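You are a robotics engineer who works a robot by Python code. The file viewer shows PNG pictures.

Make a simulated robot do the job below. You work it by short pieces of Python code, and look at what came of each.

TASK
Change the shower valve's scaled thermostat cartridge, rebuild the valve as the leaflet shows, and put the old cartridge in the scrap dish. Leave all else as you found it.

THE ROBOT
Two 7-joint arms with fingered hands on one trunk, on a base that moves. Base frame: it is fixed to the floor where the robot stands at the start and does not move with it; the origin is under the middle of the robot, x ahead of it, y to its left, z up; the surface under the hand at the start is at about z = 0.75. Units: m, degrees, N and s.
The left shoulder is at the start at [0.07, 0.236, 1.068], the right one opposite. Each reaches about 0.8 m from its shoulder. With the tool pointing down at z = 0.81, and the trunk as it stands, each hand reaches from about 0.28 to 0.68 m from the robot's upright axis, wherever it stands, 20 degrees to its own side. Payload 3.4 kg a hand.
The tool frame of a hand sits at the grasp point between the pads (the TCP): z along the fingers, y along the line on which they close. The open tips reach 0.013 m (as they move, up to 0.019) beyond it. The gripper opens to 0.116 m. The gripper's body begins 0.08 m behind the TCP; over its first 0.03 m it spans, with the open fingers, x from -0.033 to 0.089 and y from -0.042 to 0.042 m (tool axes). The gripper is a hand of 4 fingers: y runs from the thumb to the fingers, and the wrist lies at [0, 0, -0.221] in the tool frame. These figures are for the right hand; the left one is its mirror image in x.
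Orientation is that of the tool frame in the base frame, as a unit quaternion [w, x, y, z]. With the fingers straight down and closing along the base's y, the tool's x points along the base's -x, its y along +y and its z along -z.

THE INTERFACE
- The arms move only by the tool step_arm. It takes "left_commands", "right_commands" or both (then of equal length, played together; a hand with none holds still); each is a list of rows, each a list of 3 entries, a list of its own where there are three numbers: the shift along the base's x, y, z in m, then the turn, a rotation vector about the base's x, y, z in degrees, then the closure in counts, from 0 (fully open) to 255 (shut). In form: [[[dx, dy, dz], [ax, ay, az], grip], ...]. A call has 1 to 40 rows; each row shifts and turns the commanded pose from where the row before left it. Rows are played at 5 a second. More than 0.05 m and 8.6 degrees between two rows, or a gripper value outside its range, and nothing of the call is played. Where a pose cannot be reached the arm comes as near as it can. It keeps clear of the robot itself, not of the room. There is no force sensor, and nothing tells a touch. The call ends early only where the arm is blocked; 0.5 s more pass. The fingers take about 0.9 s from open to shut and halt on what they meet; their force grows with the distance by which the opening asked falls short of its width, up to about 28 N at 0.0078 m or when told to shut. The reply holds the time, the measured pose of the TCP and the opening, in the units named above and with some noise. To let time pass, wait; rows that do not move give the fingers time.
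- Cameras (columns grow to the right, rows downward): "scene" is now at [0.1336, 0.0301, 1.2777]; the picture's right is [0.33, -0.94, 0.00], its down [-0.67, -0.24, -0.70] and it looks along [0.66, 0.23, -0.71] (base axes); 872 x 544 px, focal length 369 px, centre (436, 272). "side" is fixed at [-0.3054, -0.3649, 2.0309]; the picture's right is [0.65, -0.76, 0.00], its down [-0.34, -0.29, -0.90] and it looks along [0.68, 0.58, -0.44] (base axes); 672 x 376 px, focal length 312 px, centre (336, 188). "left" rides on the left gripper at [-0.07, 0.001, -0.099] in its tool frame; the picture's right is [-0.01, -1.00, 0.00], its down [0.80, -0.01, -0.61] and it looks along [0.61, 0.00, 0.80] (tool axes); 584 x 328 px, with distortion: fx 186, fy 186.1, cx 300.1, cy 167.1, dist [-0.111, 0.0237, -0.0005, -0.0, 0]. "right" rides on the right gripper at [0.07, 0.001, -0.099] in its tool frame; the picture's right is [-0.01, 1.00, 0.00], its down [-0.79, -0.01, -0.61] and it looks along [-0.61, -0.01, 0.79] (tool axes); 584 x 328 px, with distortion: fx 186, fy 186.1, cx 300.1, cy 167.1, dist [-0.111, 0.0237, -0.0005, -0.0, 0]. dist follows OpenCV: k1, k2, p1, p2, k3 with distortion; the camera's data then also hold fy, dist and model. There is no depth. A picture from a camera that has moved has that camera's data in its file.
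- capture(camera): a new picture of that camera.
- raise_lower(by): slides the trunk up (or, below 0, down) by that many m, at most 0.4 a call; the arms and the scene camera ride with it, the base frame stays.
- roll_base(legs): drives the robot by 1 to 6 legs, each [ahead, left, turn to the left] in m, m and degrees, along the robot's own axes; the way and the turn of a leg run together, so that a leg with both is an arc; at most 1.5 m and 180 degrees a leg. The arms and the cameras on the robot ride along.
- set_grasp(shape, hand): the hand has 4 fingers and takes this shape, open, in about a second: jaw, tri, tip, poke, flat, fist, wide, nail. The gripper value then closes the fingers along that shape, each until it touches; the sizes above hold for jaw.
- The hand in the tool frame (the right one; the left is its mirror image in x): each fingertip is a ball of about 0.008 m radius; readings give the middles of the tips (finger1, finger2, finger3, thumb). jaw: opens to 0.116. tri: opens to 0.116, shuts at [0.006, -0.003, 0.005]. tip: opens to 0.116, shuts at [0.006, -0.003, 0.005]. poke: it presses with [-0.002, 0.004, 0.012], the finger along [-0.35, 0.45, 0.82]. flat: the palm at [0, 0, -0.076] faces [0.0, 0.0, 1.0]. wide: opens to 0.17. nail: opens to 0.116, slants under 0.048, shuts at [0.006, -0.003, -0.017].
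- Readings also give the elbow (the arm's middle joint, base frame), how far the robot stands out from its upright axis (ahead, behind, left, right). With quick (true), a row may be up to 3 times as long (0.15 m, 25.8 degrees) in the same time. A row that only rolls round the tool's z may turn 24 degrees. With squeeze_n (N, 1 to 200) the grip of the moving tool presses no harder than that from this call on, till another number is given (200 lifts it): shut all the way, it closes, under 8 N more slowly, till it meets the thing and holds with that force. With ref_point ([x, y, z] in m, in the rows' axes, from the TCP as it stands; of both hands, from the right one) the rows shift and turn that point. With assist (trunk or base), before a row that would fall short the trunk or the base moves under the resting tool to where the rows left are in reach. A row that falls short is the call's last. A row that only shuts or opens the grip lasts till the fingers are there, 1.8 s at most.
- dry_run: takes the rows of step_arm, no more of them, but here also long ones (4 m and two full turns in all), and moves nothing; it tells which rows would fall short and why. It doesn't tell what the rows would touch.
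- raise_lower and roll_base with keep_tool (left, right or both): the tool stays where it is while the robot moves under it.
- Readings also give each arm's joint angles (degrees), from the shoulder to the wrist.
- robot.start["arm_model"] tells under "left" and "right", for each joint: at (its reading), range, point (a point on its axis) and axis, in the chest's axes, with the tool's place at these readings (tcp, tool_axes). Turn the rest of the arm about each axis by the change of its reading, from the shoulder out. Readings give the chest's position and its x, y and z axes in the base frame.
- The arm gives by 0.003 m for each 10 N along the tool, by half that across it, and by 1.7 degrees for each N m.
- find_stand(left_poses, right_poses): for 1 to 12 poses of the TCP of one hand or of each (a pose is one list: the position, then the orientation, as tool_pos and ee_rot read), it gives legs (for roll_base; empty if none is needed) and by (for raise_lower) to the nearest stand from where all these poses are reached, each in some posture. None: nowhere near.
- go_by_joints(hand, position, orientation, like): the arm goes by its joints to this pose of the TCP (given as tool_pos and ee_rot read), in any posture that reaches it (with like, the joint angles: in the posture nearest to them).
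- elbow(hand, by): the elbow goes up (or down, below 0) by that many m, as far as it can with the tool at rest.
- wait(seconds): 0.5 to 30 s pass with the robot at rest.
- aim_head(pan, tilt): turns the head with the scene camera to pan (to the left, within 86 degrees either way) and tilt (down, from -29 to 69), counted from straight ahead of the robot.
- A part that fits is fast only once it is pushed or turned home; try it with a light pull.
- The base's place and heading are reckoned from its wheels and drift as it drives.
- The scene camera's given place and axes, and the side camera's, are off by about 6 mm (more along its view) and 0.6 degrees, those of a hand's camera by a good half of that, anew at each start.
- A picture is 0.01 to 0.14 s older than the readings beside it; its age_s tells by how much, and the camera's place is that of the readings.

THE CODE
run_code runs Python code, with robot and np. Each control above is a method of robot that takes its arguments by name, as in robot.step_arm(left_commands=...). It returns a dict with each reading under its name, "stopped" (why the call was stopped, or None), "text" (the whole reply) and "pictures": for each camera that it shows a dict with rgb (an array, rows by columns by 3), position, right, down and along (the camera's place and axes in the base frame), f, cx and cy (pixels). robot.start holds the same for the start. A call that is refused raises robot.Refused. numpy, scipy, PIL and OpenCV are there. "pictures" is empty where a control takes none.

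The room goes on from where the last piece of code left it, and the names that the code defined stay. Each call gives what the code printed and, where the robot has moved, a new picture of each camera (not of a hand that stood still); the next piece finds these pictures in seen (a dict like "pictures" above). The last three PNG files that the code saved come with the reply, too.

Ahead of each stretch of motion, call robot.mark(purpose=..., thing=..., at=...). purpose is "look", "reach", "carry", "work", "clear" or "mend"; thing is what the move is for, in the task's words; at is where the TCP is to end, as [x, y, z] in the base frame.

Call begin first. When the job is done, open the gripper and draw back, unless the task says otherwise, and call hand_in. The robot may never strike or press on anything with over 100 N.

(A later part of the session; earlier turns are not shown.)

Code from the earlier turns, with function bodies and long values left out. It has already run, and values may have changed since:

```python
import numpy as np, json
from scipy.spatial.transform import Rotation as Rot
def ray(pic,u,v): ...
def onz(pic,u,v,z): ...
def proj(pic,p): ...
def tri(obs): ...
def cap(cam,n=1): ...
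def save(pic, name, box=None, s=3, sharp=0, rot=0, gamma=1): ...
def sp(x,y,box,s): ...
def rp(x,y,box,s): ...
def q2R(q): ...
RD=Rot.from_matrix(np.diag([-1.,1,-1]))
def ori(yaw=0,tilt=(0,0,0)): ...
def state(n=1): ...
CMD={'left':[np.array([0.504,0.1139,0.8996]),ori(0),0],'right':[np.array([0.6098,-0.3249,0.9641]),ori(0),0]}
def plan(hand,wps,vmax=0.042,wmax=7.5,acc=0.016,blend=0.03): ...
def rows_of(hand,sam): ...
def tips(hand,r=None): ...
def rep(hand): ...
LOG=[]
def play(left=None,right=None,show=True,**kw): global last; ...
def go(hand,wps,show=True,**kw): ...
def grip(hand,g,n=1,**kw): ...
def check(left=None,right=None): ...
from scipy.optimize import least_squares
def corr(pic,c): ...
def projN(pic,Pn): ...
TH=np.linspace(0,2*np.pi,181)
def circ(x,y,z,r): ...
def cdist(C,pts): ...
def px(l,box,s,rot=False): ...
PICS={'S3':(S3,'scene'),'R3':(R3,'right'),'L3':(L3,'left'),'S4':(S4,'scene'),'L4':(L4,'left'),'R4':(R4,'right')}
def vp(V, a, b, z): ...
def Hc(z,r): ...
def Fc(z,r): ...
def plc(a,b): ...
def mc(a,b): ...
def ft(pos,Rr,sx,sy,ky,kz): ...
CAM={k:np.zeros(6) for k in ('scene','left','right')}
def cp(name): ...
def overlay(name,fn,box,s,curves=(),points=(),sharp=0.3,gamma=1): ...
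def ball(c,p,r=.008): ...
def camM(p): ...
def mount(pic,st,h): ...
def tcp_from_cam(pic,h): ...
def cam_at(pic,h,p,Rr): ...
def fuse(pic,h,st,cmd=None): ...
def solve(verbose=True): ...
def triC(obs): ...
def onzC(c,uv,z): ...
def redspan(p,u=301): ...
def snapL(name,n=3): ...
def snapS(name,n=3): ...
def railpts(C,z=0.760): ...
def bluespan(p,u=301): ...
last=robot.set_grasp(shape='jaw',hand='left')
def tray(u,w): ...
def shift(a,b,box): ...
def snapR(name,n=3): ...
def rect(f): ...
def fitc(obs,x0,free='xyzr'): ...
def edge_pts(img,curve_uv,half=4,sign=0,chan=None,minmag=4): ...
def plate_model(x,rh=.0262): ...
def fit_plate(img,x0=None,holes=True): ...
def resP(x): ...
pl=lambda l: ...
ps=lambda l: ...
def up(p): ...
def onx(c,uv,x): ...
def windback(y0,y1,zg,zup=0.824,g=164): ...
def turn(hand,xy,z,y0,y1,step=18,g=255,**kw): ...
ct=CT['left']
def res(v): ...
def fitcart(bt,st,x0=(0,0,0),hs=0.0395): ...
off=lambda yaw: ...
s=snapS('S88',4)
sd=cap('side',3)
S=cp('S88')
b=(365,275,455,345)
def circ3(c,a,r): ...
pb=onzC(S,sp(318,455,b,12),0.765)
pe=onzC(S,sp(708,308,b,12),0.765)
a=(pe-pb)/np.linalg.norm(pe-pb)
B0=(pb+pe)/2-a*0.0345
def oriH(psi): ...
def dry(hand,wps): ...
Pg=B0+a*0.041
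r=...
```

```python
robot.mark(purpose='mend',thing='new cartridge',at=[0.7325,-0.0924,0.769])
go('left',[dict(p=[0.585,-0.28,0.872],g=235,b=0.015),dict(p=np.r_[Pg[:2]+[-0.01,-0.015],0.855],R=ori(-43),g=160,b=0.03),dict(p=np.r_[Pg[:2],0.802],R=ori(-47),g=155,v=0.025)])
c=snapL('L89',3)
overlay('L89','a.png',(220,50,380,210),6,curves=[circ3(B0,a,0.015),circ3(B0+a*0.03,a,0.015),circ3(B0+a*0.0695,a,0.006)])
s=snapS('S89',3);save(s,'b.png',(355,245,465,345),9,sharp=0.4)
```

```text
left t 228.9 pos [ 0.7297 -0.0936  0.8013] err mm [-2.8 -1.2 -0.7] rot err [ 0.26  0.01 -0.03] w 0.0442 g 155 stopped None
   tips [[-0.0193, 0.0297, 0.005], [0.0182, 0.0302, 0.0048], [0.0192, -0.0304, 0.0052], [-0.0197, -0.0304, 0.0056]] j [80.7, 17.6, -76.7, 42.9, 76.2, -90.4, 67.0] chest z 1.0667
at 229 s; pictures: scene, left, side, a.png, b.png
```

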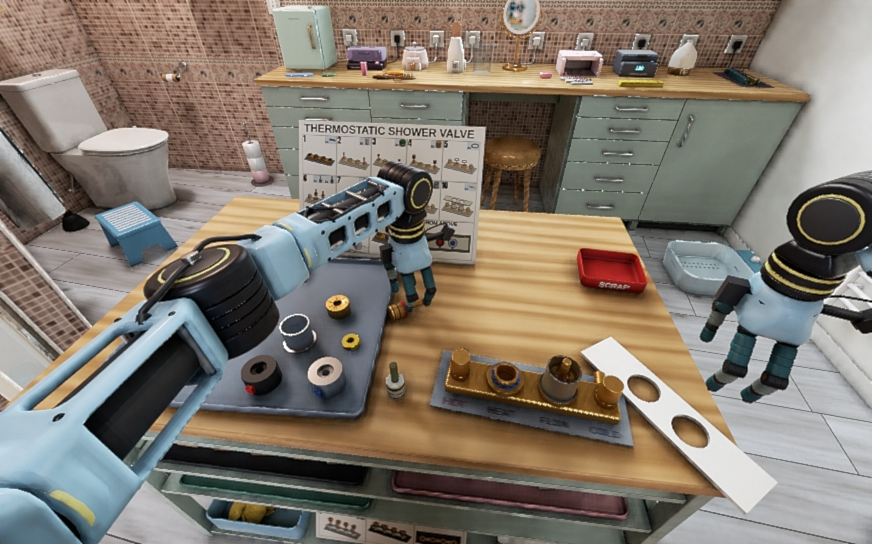

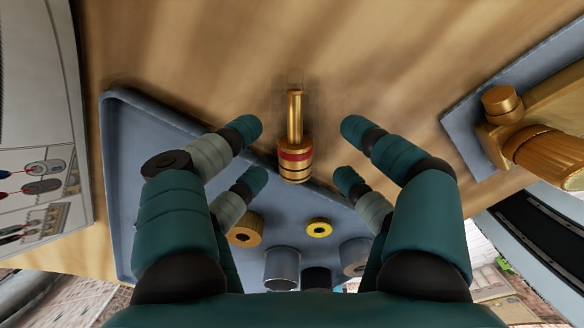

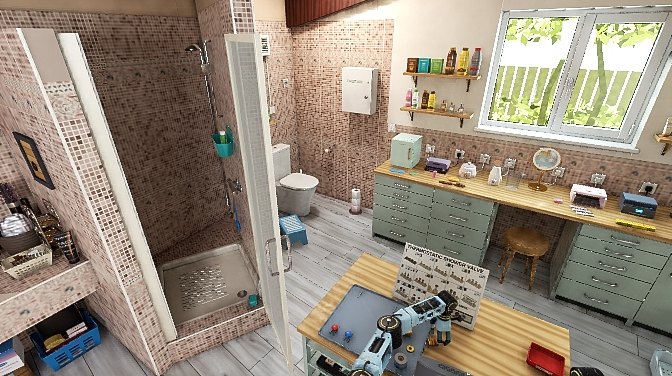

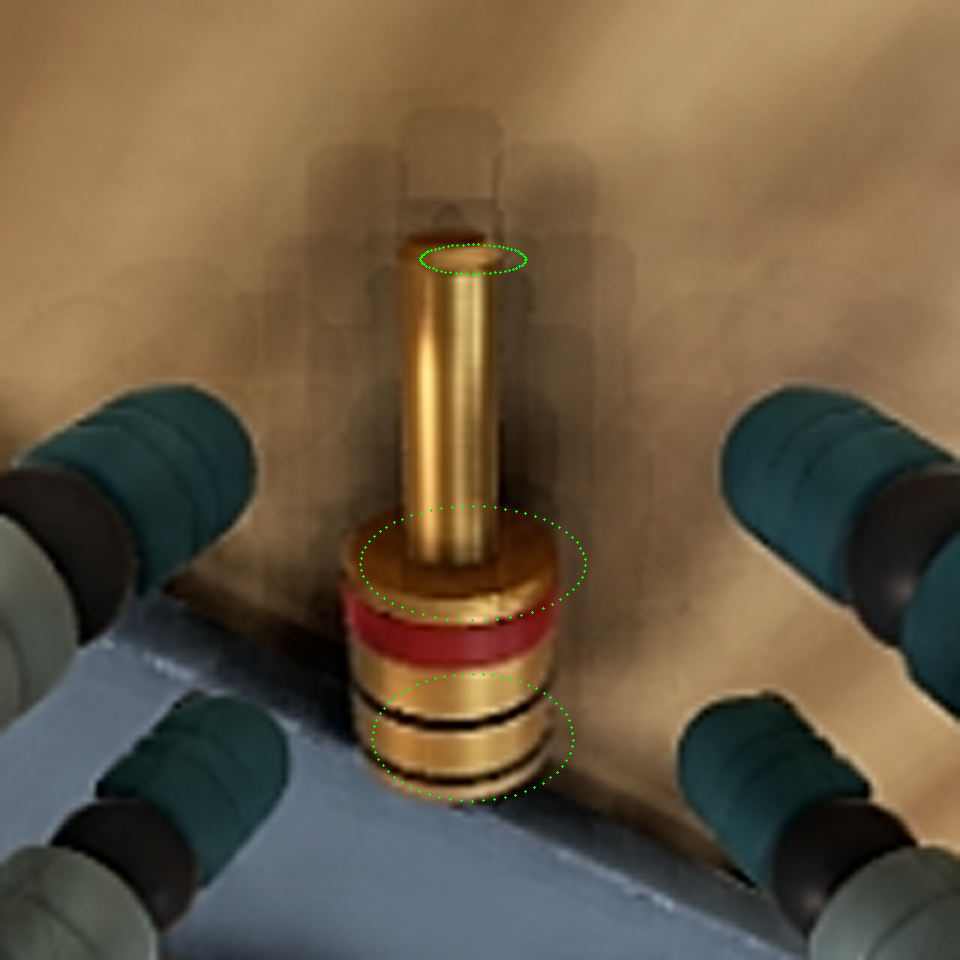

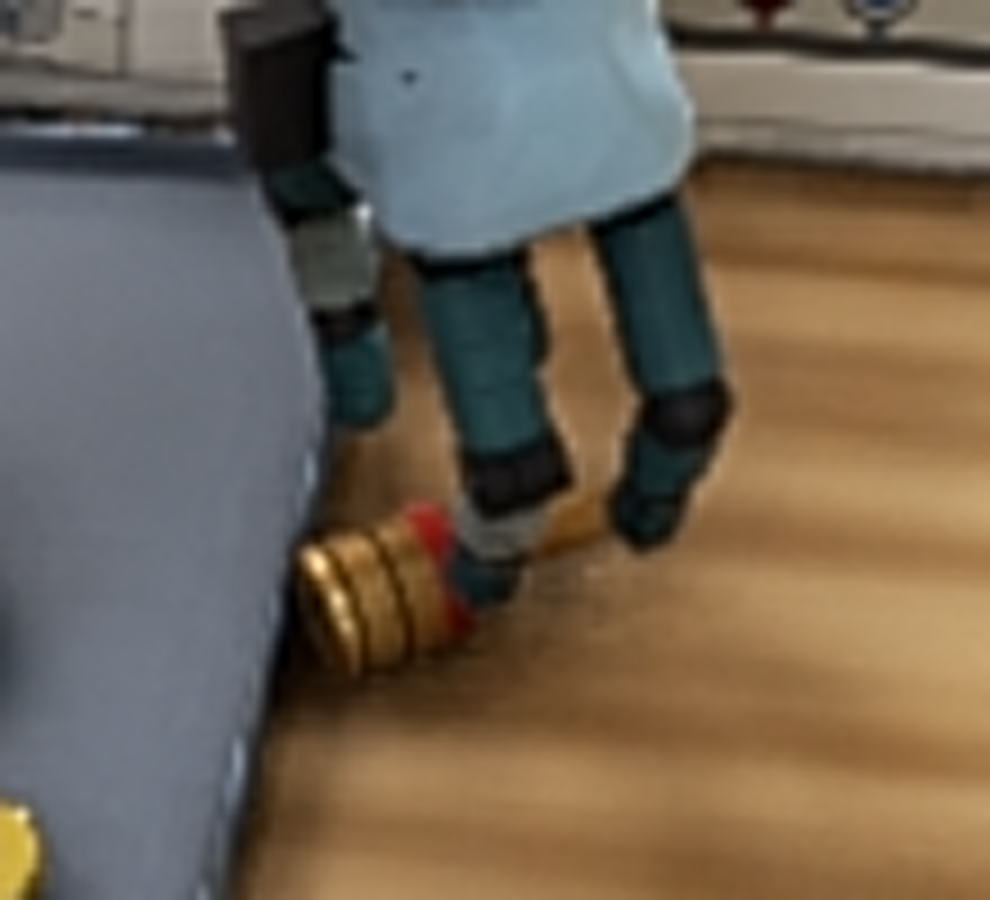

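```python
b=(220,50,380,210)
def fitlie(cam,topc,botc,stc,stl,x0,free=(0,1,2,3,4)):
    x0=np.array(x0,float)
    def mk(v):
        x=x0.copy();x[list(free)]=v;a=np.array([-np.cos(x[3])*np.cos(x[4]),np.sin(x[3])*np.cos(x[4]),np.sin(x[4])]);return x,a
    def res(v):
        x,a=mk(v);B=x[:3]
        r=[cdist(projN(cam,circ3(B+a*0.0285,a,0.015)),topc),cdist(projN(cam,circ3(B+a*0.0015,a,0.015)),botc),cdist(projN(cam,circ3(B+a*0.0695,a,0.0045)),stc)]
        return np.concatenate(r)
    s=least_squares(res,x0[list(free)],x_scale=[0.001,0.001,0.001,0.02,0.02][:len(free)]);x,a=mk(s.x);return x,a,np.round(s.fun,1)
topc=px([(342,570),(360,598),(405,616),(452,622),(500,617),(545,597),(560,570)],b,6)
botc=px([(352,735),(372,772),(410,795),(455,803),(500,795),(538,772),(553,735)],b,6)
stc=px([(412,240),(430,231),(450,229),(470,231),(488,240)],b,6)
x,at,r=fitlie(ct,topc,botc,stc,None,[0.04,0.004,0.036,0,0],(0,1,2,3));print(x,r)
cc=dict(ct);cc['rgb']=cp('L89')['rgb']
overlay(cc,'a.png',b,6,curves=[circ3(x[:3],at,0.015),circ3(x[:3]+at*0.03,at,0.015),circ3(x[:3]+at*0.0695,at,0.006)])
Rc=CMD['left'][1]
d=Rc.apply([x[0]-0.041,x[1]+at[1]*0.041,0]);print(d)
print('rim',[onzC(cp('L89'),sp(*uv,b,6),0.766) for uv in [(130,645),(260,705),(560,850),(700,930)]])
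```

```text
[ 0.0371  0.0045  0.0329 -0.0057  0.    ] [ 0.9  0.8  1.   0.8  0.7  0.8  1.2  0.4 -0.1 -0.9 -1.3 -1.1 -0.6  0.6
  0.5  0.  -0.1  0.   0.5]
[0.0058 0.     0.    ]
rim [array([ 0.7514, -0.0414,  0.766 ]), array([ 0.7314, -0.0454,  0.766 ]), array([ 0.6781, -0.0547,  0.766 ]), array([ 0.6461, -0.0576,  0.766 ])]
at 229 s; pictures: a.png
```

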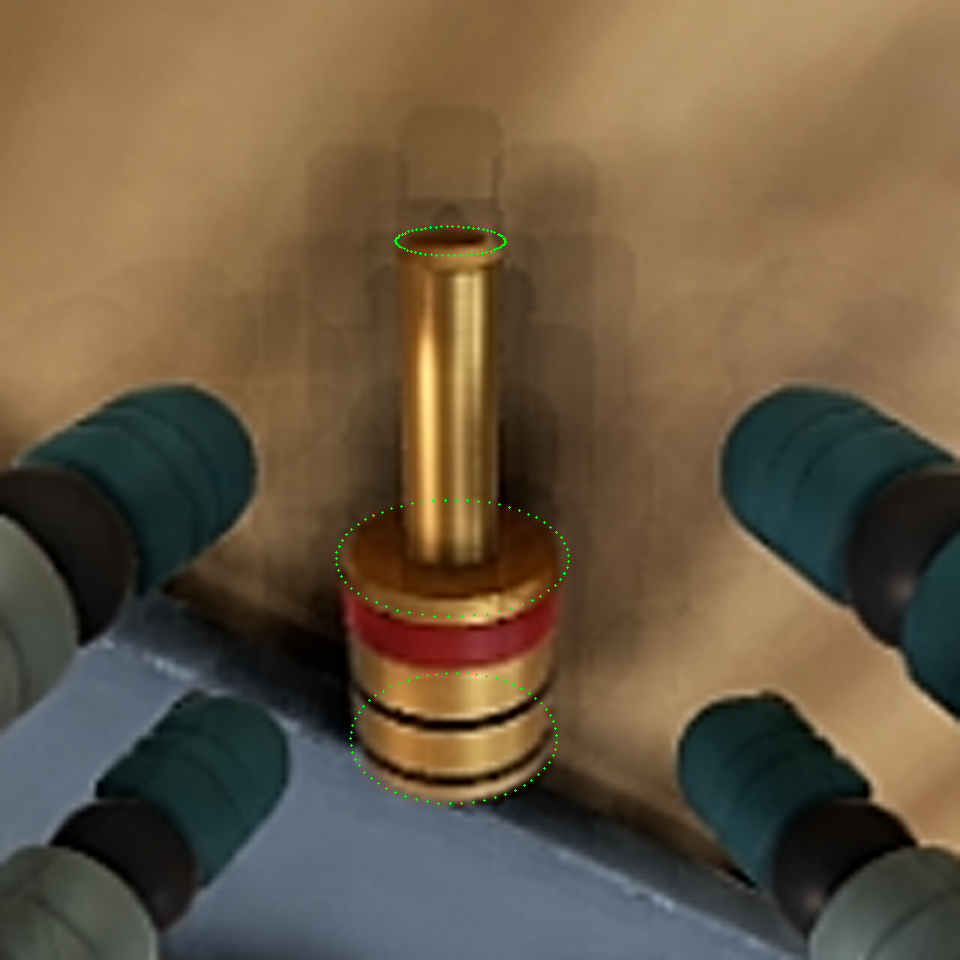

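```python
Pg2=Pg[:2]+[0.0040,0.0022]
go('left',[dict(p=np.r_[Pg2,0.79],v=0.008,b=0.004,g=160),dict(p=np.r_[Pg2,0.7695],v=0.008,g=168)])
c=snapL('L90',3)
cc=dict(ct);cc['rgb']=c['rgb'];b=(220,60,380,220)
Bt=np.array([0.041,0,0.0045]);at=np.array([-1.,0,0])
overlay(cc,'a.png',b,6,curves=[circ3(Bt,at,0.0145),circ3(Bt+at*0.03,at,0.0145),circ3(Bt+at*0.0695,at,0.006)],points=list(np.array(last['left_fingertips'])))
s=snapS('S90',3);save(s,'b.png',(355,245,465,345),9,sharp=0.4)
```

```text
left t 231.0 pos [ 0.7347 -0.0916  0.7719] err mm [-1.8 -1.4  2.4] rot err [ 0.11 -0.05 -0.03] w 0.04 g 168 stopped None
   tips [[-0.0193, 0.0279, 0.004], [0.0189, 0.0282, 0.0045], [0.0192, -0.0269, 0.0058], [-0.0184, -0.0281, 0.0051]] j [78.3, 14.7, -76.8, 36.8, 74.9, -86.7, 64.1] chest z 1.0663
at 231 s; pictures: scene, left, side, a.png, b.png
```

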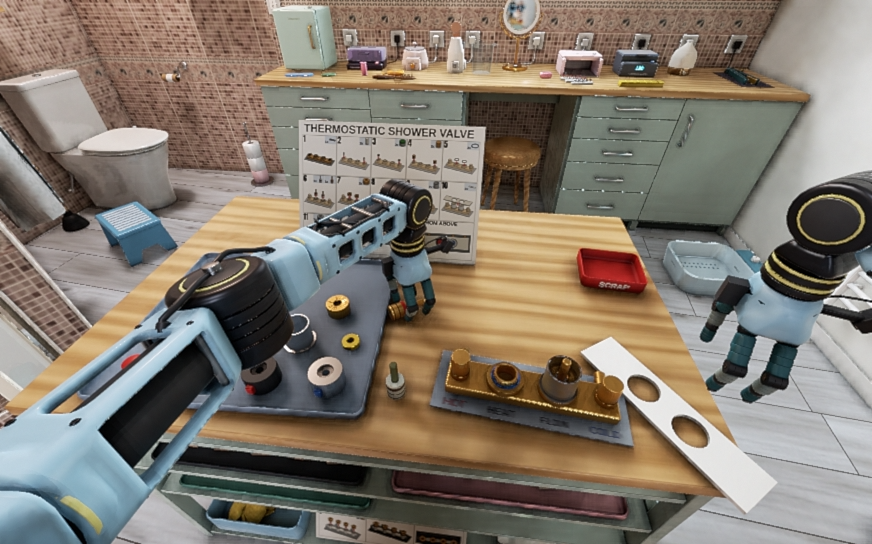

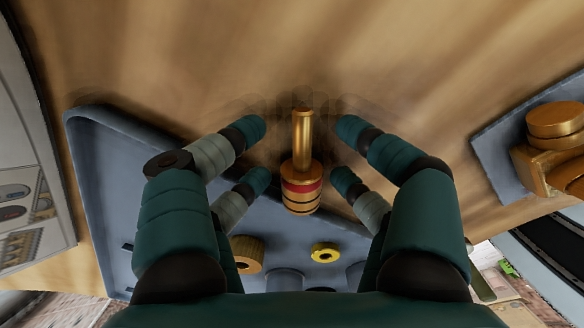

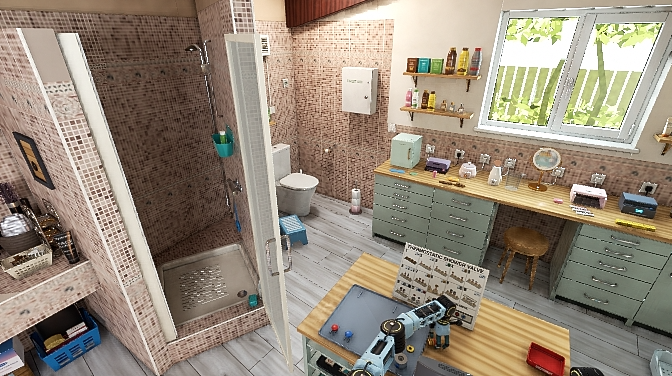

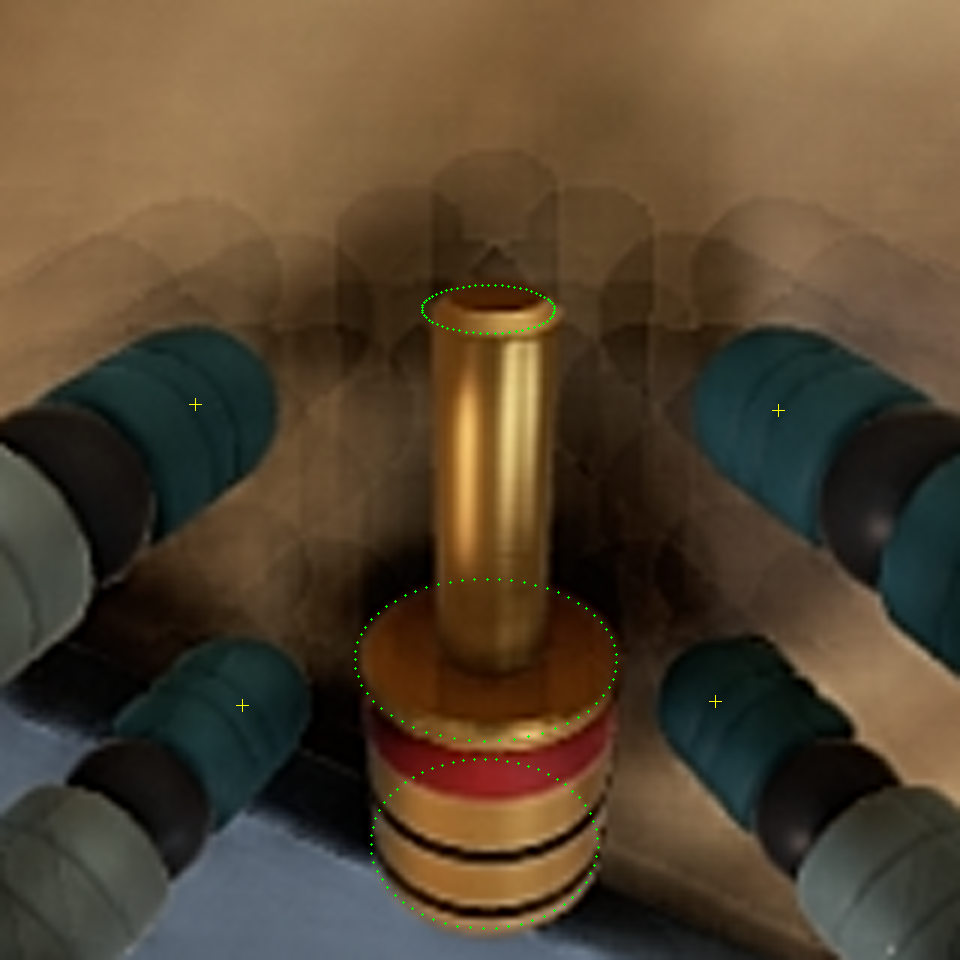

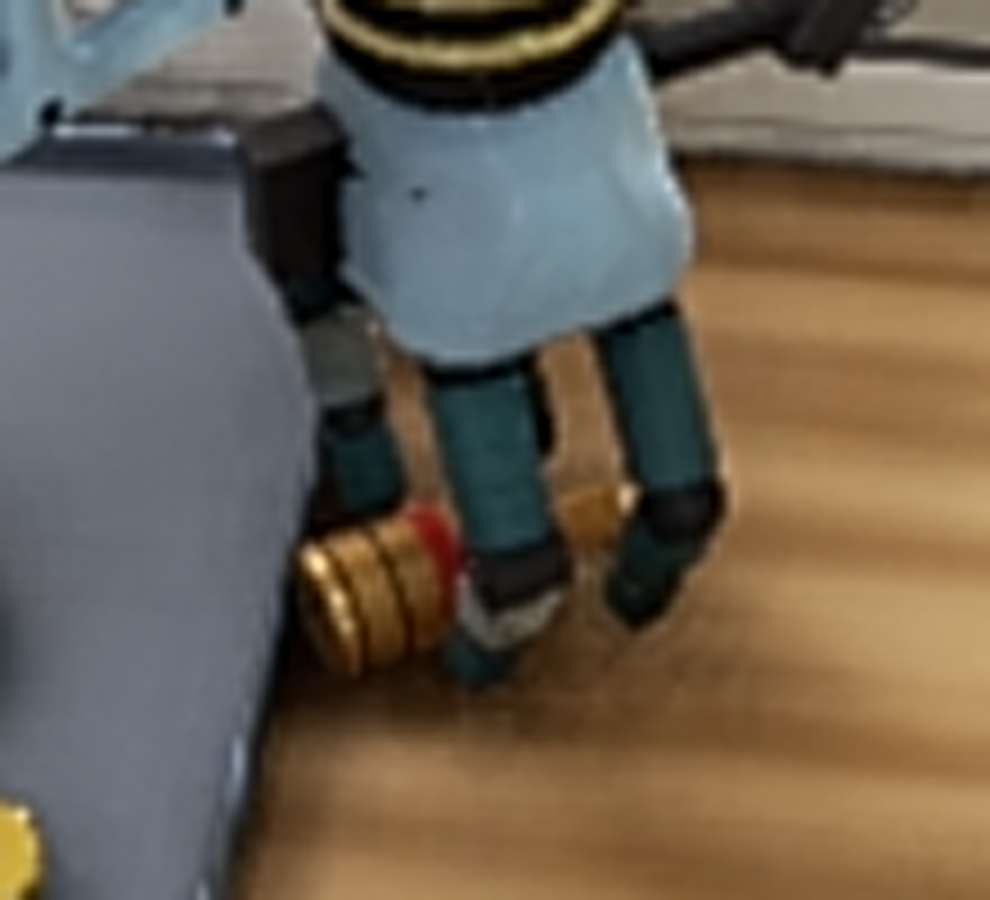

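```python
ps=[tcp_from_cam(robot.capture(camera='left')['pictures']['left'],'left')[0] for i in range(6)]
print(np.array(ps).round(4),np.mean(ps,0))
AM=robot.start['arm_model']
def fk(hand,st=None):
    st=st or last;m=AM[hand];q=np.array(st[hand+'_joint angles'])-np.array(m['at'])
    T=np.eye(4)
    for i in range(7):
        R_=Rot.from_rotvec(np.radians(q[i])*np.array(m['axis'][i])/np.linalg.norm(m['axis'][i])).as_matrix();p=np.array(m['point'][i])
        Ti=np.eye(4);Ti[:3,:3]=R_;Ti[:3,3]=p-R_@p;T=T@Ti
    p=T[:3,:3]@np.array(m['tcp'])+T[:3,3]
    ks=[k for k in st if k.startswith('chest')]
    A_=np.array([st[k] for k in ks if k!='chest position']).reshape(3,3).T
    return np.array(st['chest position'])+A_@p
print([k for k in last if k.startswith('chest')])
for st in LOG[-14:]: print(np.round(fk('left',st),4),st['left_tool_pos'],np.round(1000*(fk('left',st)-st['left_tool_pos']),1))
```

```text
[[ 0.7334 -0.0916  0.7717]
 [ 0.7334 -0.0916  0.7717]
 [ 0.7334 -0.0916  0.7717]
 [ 0.7334 -0.0916  0.7717]
 [ 0.7334 -0.0916  0.7717]
 [ 0.7334 -0.0916  0.7717]] [ 0.7334 -0.0916  0.7717]
['chest position', 'chest axes']
[ 0.5957 -0.2907  0.8214] [0.5983, -0.29, 0.8195] [-2.6 -0.7  1.9]
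[ 0.5773 -0.291   0.8264] [0.5805, -0.2904, 0.8252] [-3.2 -0.6  1.2]
[ 0.5758 -0.2903  0.8253] [0.5781, -0.2896, 0.825] [-2.3 -0.7  0.3]
[ 0.5756 -0.2904  0.837 ] [0.5777, -0.2913, 0.8354] [-2.1  0.9  1.6]
[ 0.5275 -0.1257  0.8072] [0.5305, -0.1242, 0.8058] [-3.  -1.5  1.4]
[ 0.5271 -0.1248  0.8006] [0.5295, -0.1228, 0.7987] [-2.4 -2.   1.9]
[ 0.5291 -0.1251  0.7992] [0.5295, -0.1241, 0.7965] [-0.4 -1.   2.7]
[ 0.5275 -0.1253  0.7979] [0.5304, -0.1233, 0.7943] [-2.9 -2.   3.6]
[0.5643 0.1847 0.8177] [0.5669, 0.1859, 0.815] [-2.6 -1.2  2.7]
[0.5617 0.1833 0.8048] [0.5641, 0.1843, 0.8029] [-2.4 -1.   1.9]
[0.5619 0.183  0.8051] [0.5646, 0.1849, 0.8016] [-2.7 -1.9  3.5]
[ 0.5756 -0.2931  0.8508] [0.5781, -0.2917, 0.8497] [-2.5 -1.4  1.1]
[ 0.7273 -0.0953  0.8043] [0.7297, -0.0936, 0.8013] [-2.4 -1.7  3. ]
[ 0.7324 -0.0934  0.7727] [0.7347, -0.0916, 0.7719] [-2.3 -1.8  0.8]
at 231 s; pictures: none, as the robot has not moved
```

```python
Pg3=Pg2+[-0.0003,-0.0003]
go('left',[dict(p=np.r_[Pg3,0.767],v=0.003,g=176)],show=True)
print(fk('left')-[-0.0024,-0.0013,0.002])
c=snapL('L91',2)
cc=dict(ct);cc['rgb']=c['rgb'];b=(220,60,380,220)
overlay(cc,'a.png',b,6,curves=[circ3(Bt,at,0.0145),circ3(Bt+at*0.03,at,0.0145),circ3(Bt+at*0.0695,at,0.006)],points=list(np.array(last['left_fingertips'])))
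z_=np.mean([last['left_tool_pos'][2],fk('left')[2]-0.002,tcp_from_cam(robot.capture(camera='left')['pictures']['left'],'left')[0][2]]);print(z_)
if 0.767<z_<0.7702:
    grip('left',255,squeeze_n=10)
    c=snapL('L92',3);cc['rgb']=c['rgb']
    overlay(cc,'b.png',b,6,curves=[circ3(Bt,at,0.0145),circ3(Bt+at*0.03,at,0.0145),circ3(Bt+at*0.0695,at,0.006)],points=list(np.array(last['left_fingertips'])))
```

```text
left t 231.8 pos [ 0.7344 -0.0926  0.7691] err mm [-1.8 -2.1  2.1] rot err [ 0.26  0.01 -0.03] w 0.0372 g 176 stopped None
   tips [[-0.0183, 0.0247, 0.004], [0.0188, 0.0248, 0.0047], [0.0189, -0.024, 0.0041], [-0.0188, -0.0258, 0.0041]] j [78.1, 14.5, -76.8, 36.5, 74.8, -86.5, 64.0] chest z 1.0663
[ 0.7347 -0.0927  0.7684]
0.7687075035674527
left t 233.7 pos [ 0.7343 -0.0927  0.769 ] err mm [-1.9 -2.2  2. ] rot err [ 0.26  0.01 -0.03] w 0.0159 g 255 stopped None
   tips [[-0.0194, 0.0115, 0.0041], [0.0185, 0.02, 0.0048], [0.0191, -0.0181, 0.004], [-0.0191, -0.0107, 0.0042]] j [78.1, 14.5, -76.8, 36.6, 74.8, -86.5, 64.1] chest z 1.0663
at 234 s; pictures: scene, left, side, a.png, b.png
```

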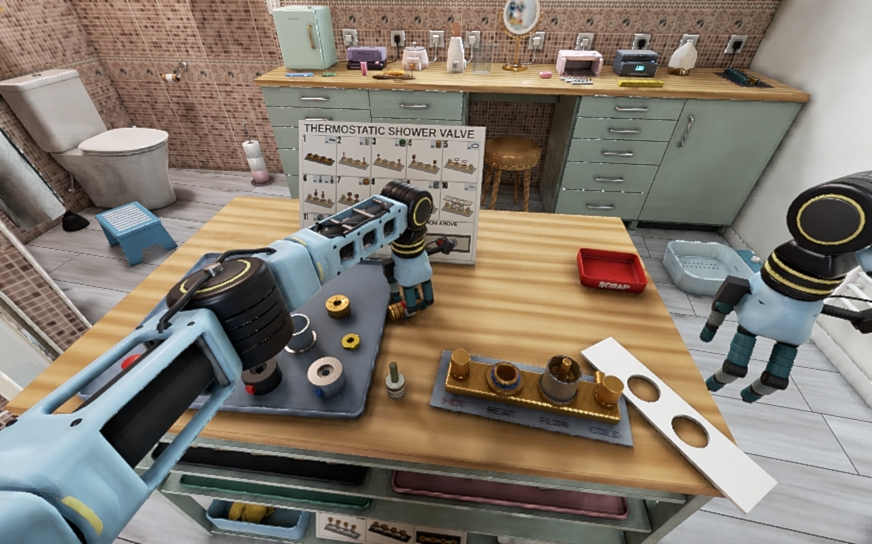

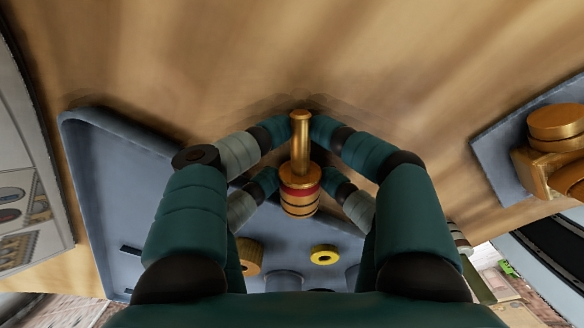

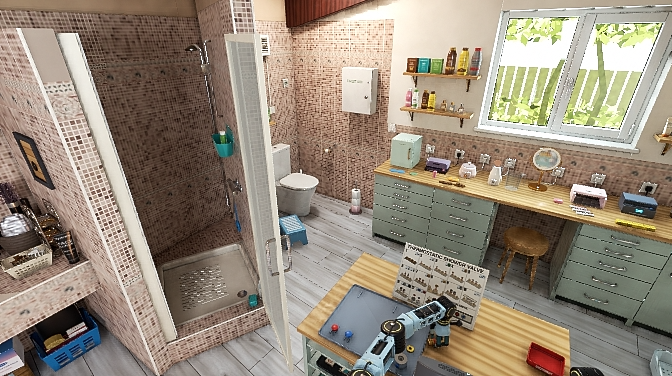

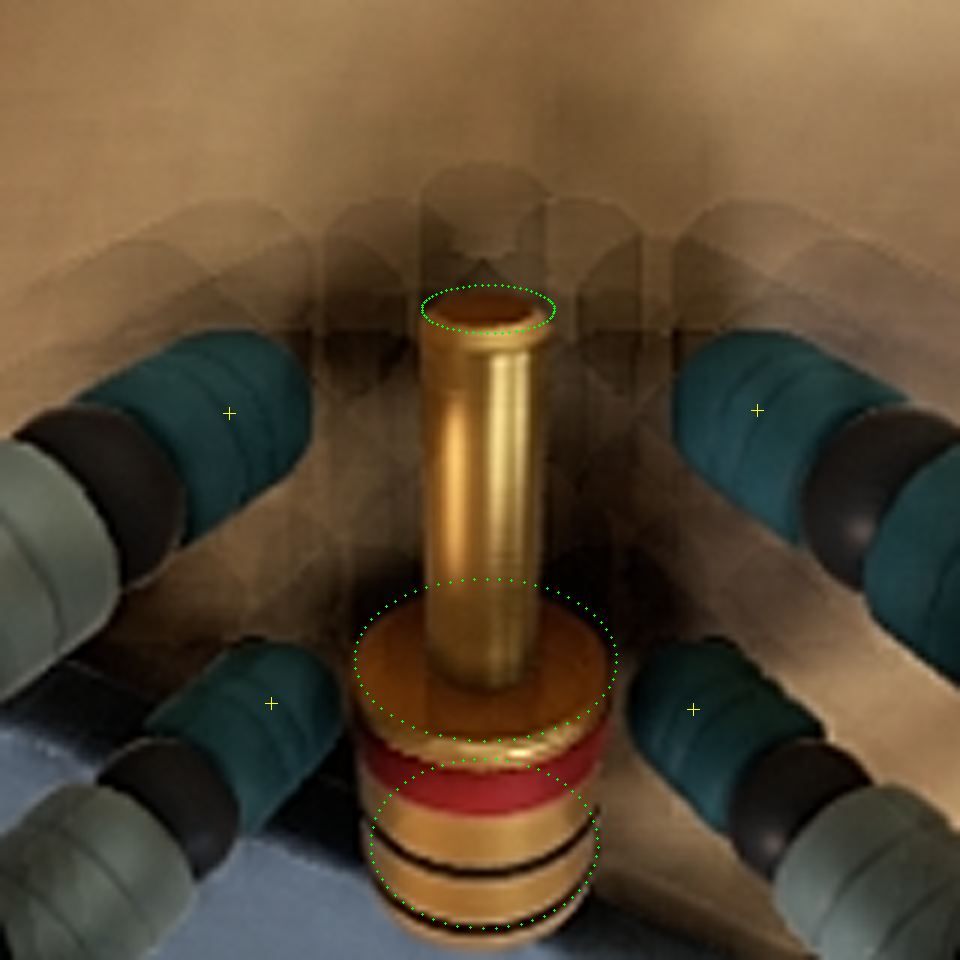

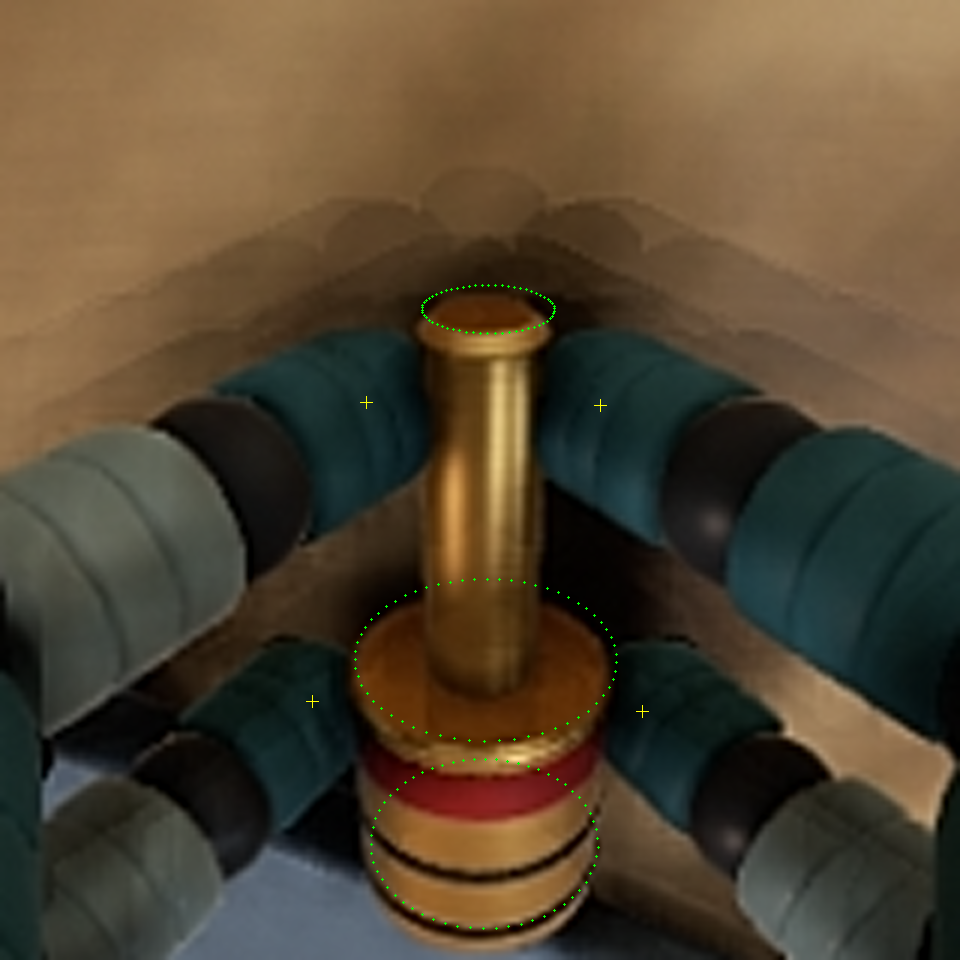

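```python
go('left',[dict(p=np.r_[Pg3+[0.002,-0.003],0.785],v=0.007)])
c=snapL('L93',2);cc['rgb']=c['rgb']
overlay(cc,'b.png',b,6,curves=[circ3(Bt,at,0.0145),circ3(Bt+at*0.03,at,0.0145),circ3(Bt+at*0.0695,at,0.006)],points=list(np.array(last['left_fingertips'])))
print(shift(cp('L92'),c,(284,180,318,215)),shift(cp('L92'),c,(290,105,312,125)))
```

```text
left t 234.8 pos [ 0.7379 -0.0963  0.7856] err mm [-0.3 -2.8  0.6] rot err [ 0.11 -0.05 -0.03] w 0.0158 g 255 stopped None
   tips [[-0.0194, 0.0115, 0.0041], [0.0185, 0.02, 0.0048], [0.0191, -0.0181, 0.004], [-0.0191, -0.0107, 0.0042]] j [79.7, 13.8, -76.1, 35.7, 74.8, -88.2, 63.8] chest z 1.0663
(array([ 0.0573, -0.204 ], dtype=float32), 0.924) (array([-0.0304,  0.8074], dtype=float32), 0.587)
at 235 s; pictures: scene, left, side, b.png
```

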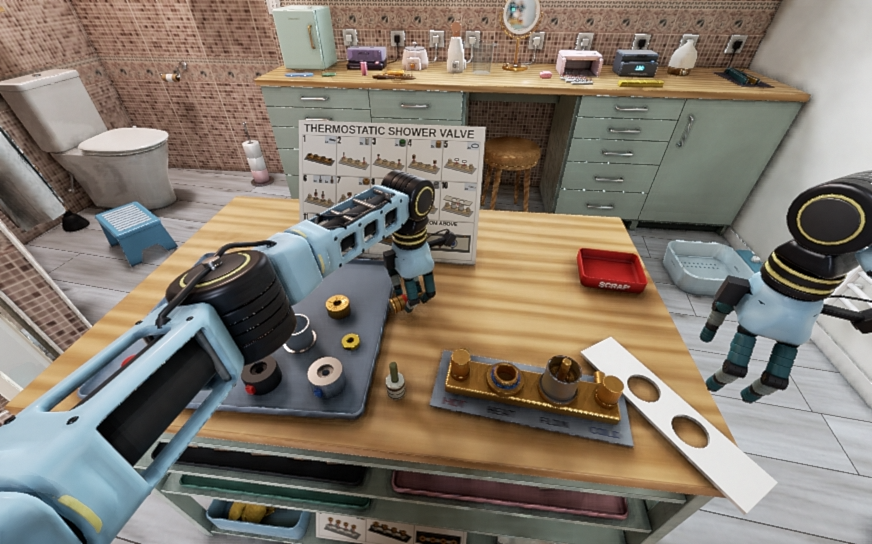

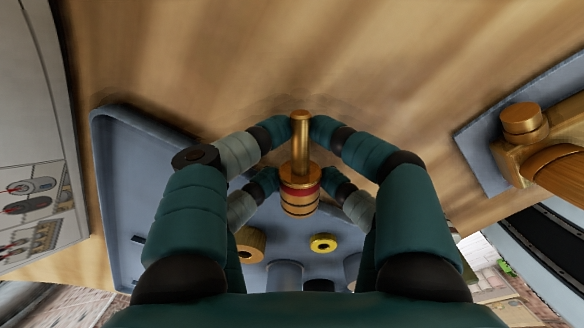

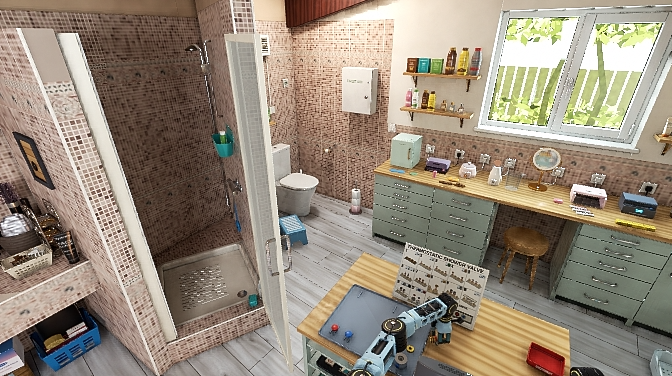

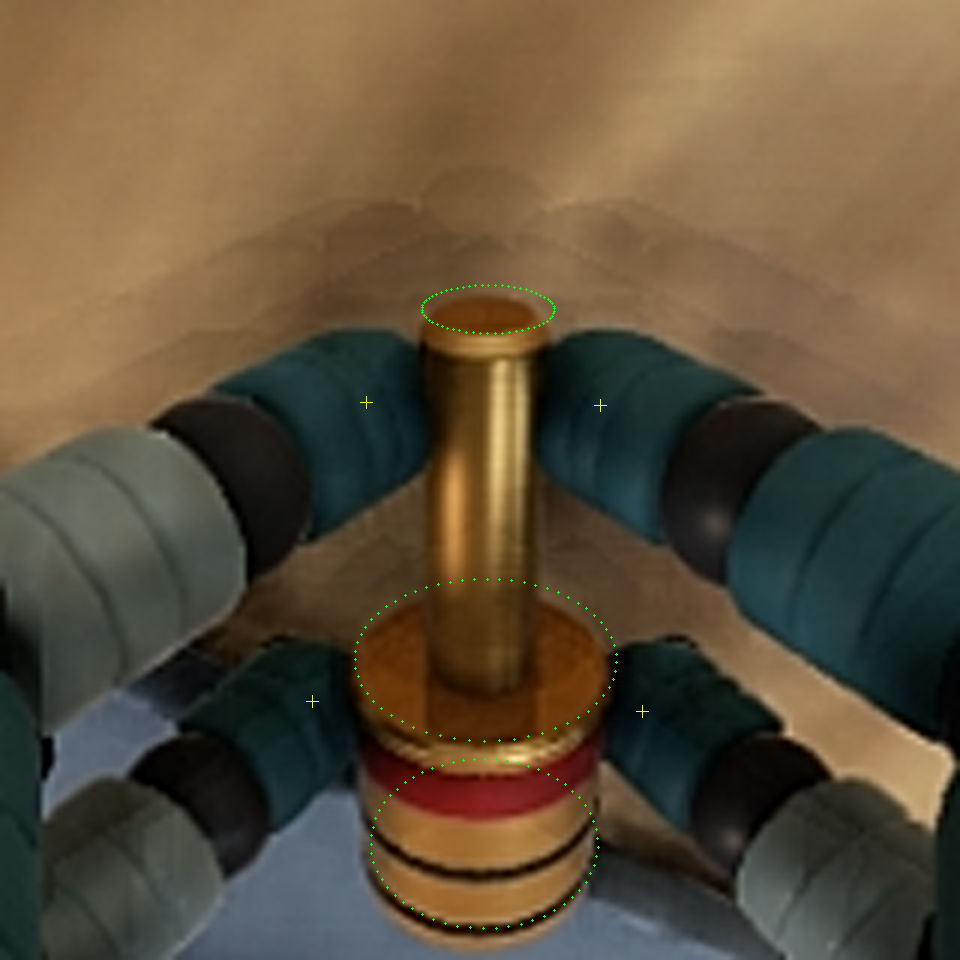

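```python
def oriT(psi,t): return Rot.from_euler('z',psi,degrees=True)*Rot.from_euler('y',-t,degrees=True)*RD
Ph=np.array([0.5990-0.004,-0.2888])
robot.mark(purpose='carry',thing='new cartridge',at=[float(Ph[0]),float(Ph[1]),0.826])
wps=[dict(p=[0.72,-0.125,0.825],R=oriT(-44,15),v=0.025,b=0.03),dict(p=[0.665,-0.215,0.872],R=oriT(-26,52),v=0.03,b=0.04),dict(p=np.r_[Ph,0.878],R=oriT(0,88),v=0.025,b=0.012),dict(p=np.r_[Ph,0.848],R=oriH(0),v=0.012)]
sam=plan('left',wps,acc=0.008,wmax=7);print(len(sam));r=robot.dry_run(left_commands=rows_of('left',sam));print(r['text'])
if r['text'].startswith('every row'):
    play(left=sam)
    print('elbow',last['left_elbow'] if 'left_elbow' in last else [k for k in last])
    c=snapL('L94',3);cc['rgb']=c['rgb'];b=(220,80,380,280)
    save(c,'a.png',b,6,sharp=0.3)
    print(shift(cp('L92'),c,(284,180,318,215)))
    s=snapS('S94',3);save(s,'b.png',(450,310,570,430),8,sharp=0.4)
```

```text
20
every row is in reach
left fingertips at the last pose, as now bent (base frame): [[0.598, -0.28, 0.867], [0.598, -0.271, 0.829], [0.598, -0.31, 0.829], [0.598, -0.302, 0.867]]
left t 239.9 pos [ 0.5956 -0.2918  0.8486] err mm [ 0.6 -3.   0.6] rot err [0.16 0.16 0.16] w 0.0159 g 255 stopped None
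   tips [[-0.0194, 0.0115, 0.0041], [0.0185, 0.02, 0.0048], [0.0191, -0.0181, 0.004], [-0.0191, -0.0107, 0.0042]] j [25.5, 17.2, -74.2, 110.2, -58.3, -78.2, 170.0] chest z 1.0634
elbow [0.2942, -0.0012, 0.8227]
(array([-0.577 ,  0.0877], dtype=float32), 0.516)
at 240 s; pictures: scene, left, side, a.png, b.png
```

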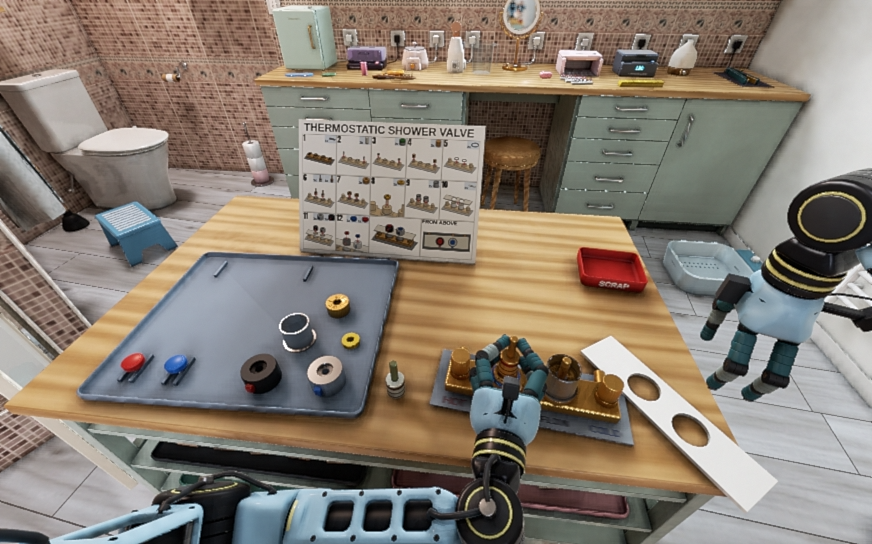

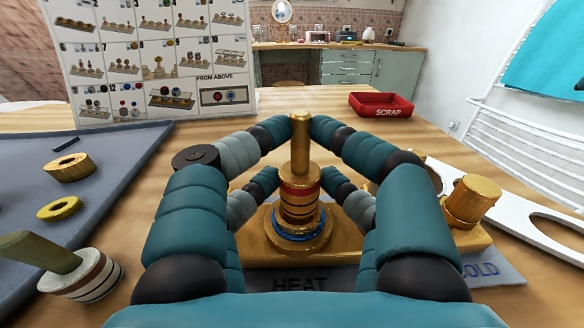

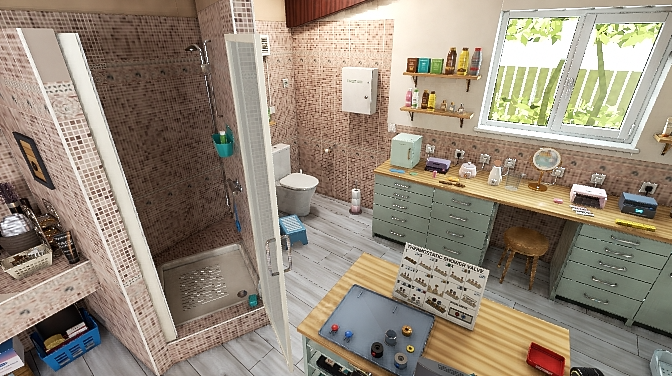

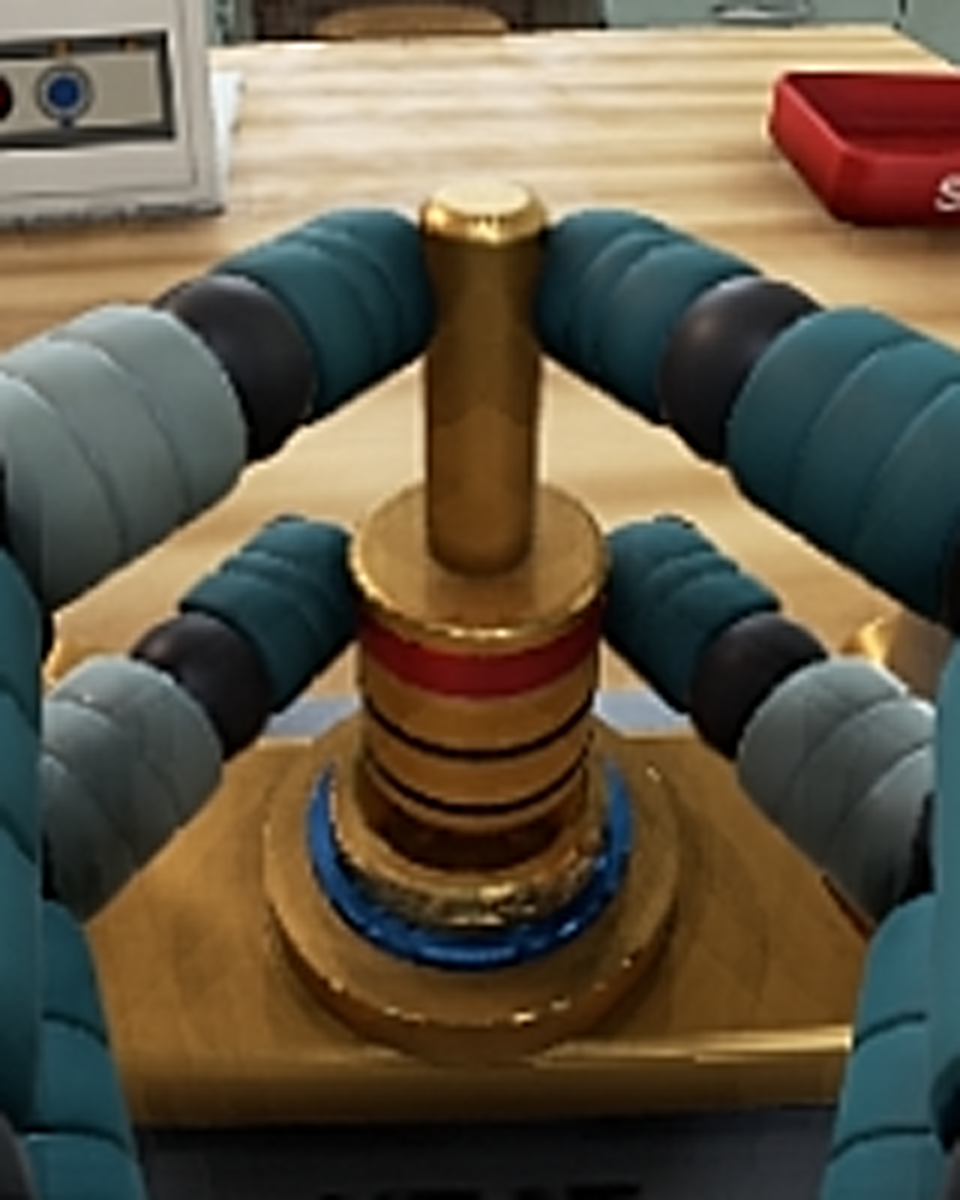

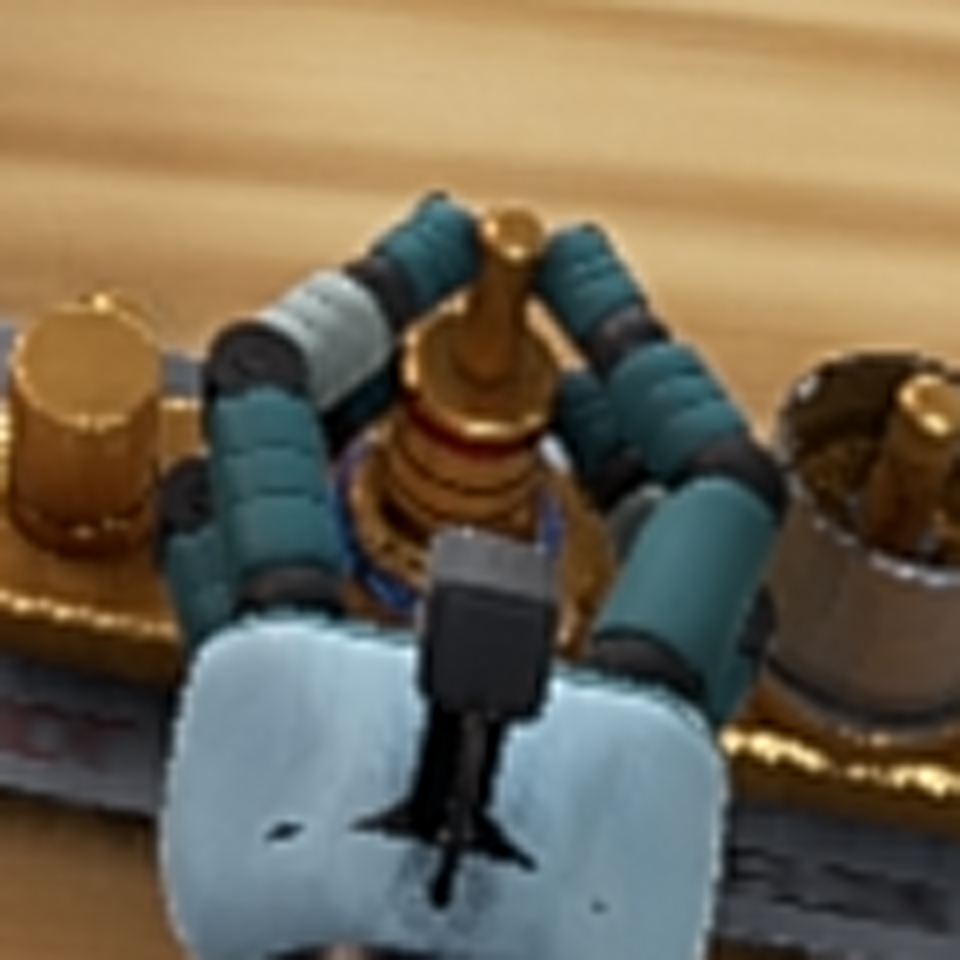

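```python
b=(220,80,380,280)
seal=px([(307,830),(315,785),(320,890),(365,940),(420,966),(470,972),(525,965),(580,937),(622,885),(632,830),(622,785)],b,6)
boss=px([(263,850),(275,920),(330,980),(400,1015),(470,1026),(540,1017),(610,982),(665,920),(678,850)],b,6)
topc=px([(350,560),(362,520),(400,490),(560,490),(597,520),(610,560),(595,605),(545,640),(480,652),(415,640),(366,605)],b,6)
botc=px([(366,775),(390,806),(430,826),(480,833),(530,826),(568,804),(590,772)],b,6)
ex=np.array([-1.,0,0])
def fit3(cam,pts,r,x0,free=(0,1,2),ax=ex):
    x0=np.array(x0,float)
    def res(v):
        x=x0.copy();x[list(free)]=v;return cdist(projN(cam,circ3(x,ax,r)),pts)
    s=least_squares(res,x0[list(free)],x_scale=0.001);x=x0.copy();x[list(free)]=s.x;return np.round(1000*x,1),round(float(np.sqrt(np.mean(s.fun**2))),2)
print('seal',fit3(ct,seal,0.0222,[0.061,0,0.004]),fit3(ct,seal,0.0222,[0.8483-0.7872,0,0.004],(1,2)))
print('boss',fit3(ct,boss,0.0297,[0.064,0,0.004]),fit3(ct,boss,0.0297,[0.8483-0.784,0,0.004],(1,2)))
for r_ in (0.0143,0.0146,0.015):
    print('top',r_,fit3(ct,topc,r_,[0.015,0,0.004]),'bot',fit3(ct,botc,r_-0.0003,[0.042,0,0.004]))
print('at z=4:',fit3(ct,topc,0.0145,[0.015,0,0.004],(0,1)),fit3(ct,botc,0.0143,[0.042,0,0.004],(0,1)))
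print(fk('left')-[-0.0024,-0.0013,0.002],tcp_from_cam(robot.capture(camera='left')['pictures']['left'],'left')[0])
r=snapR('R94',4);u=projN(r,np.array([0.599,-0.29,0.81]))[0];print(u)
save(r,'a.png',None,2,sharp=0.3)
```

```text
seal (array([58.3,  1.9,  1. ]), 0.24) (array([61.1,  1.9,  2.6]), 0.48)
boss (array([66.2,  1.8,  5.5]), 0.22) (array([64.3,  1.7,  4.6]), 0.31)
top 0.0143 (array([ 9.8,  0.6, -1. ]), 0.5) bot (array([34.4,  0.8, -4.8]), 0.14)
top 0.0146 (array([11.3,  0.6,  1. ]), 0.5) bot (array([36.5,  0.8, -2.9]), 0.14)
top 0.015 (array([13.4,  0.6,  3.5]), 0.5) bot (array([39.3,  0.8, -0.3]), 0.14)
at z=4: (array([13.9,  0.6,  4. ]), 0.86) (array([46.1,  0.8,  4. ]), 0.59)
[ 0.5952 -0.2918  0.8473] [ 0.5952 -0.2917  0.8491]
[334.5891 249.8928]
at 240 s; pictures: a.png
```

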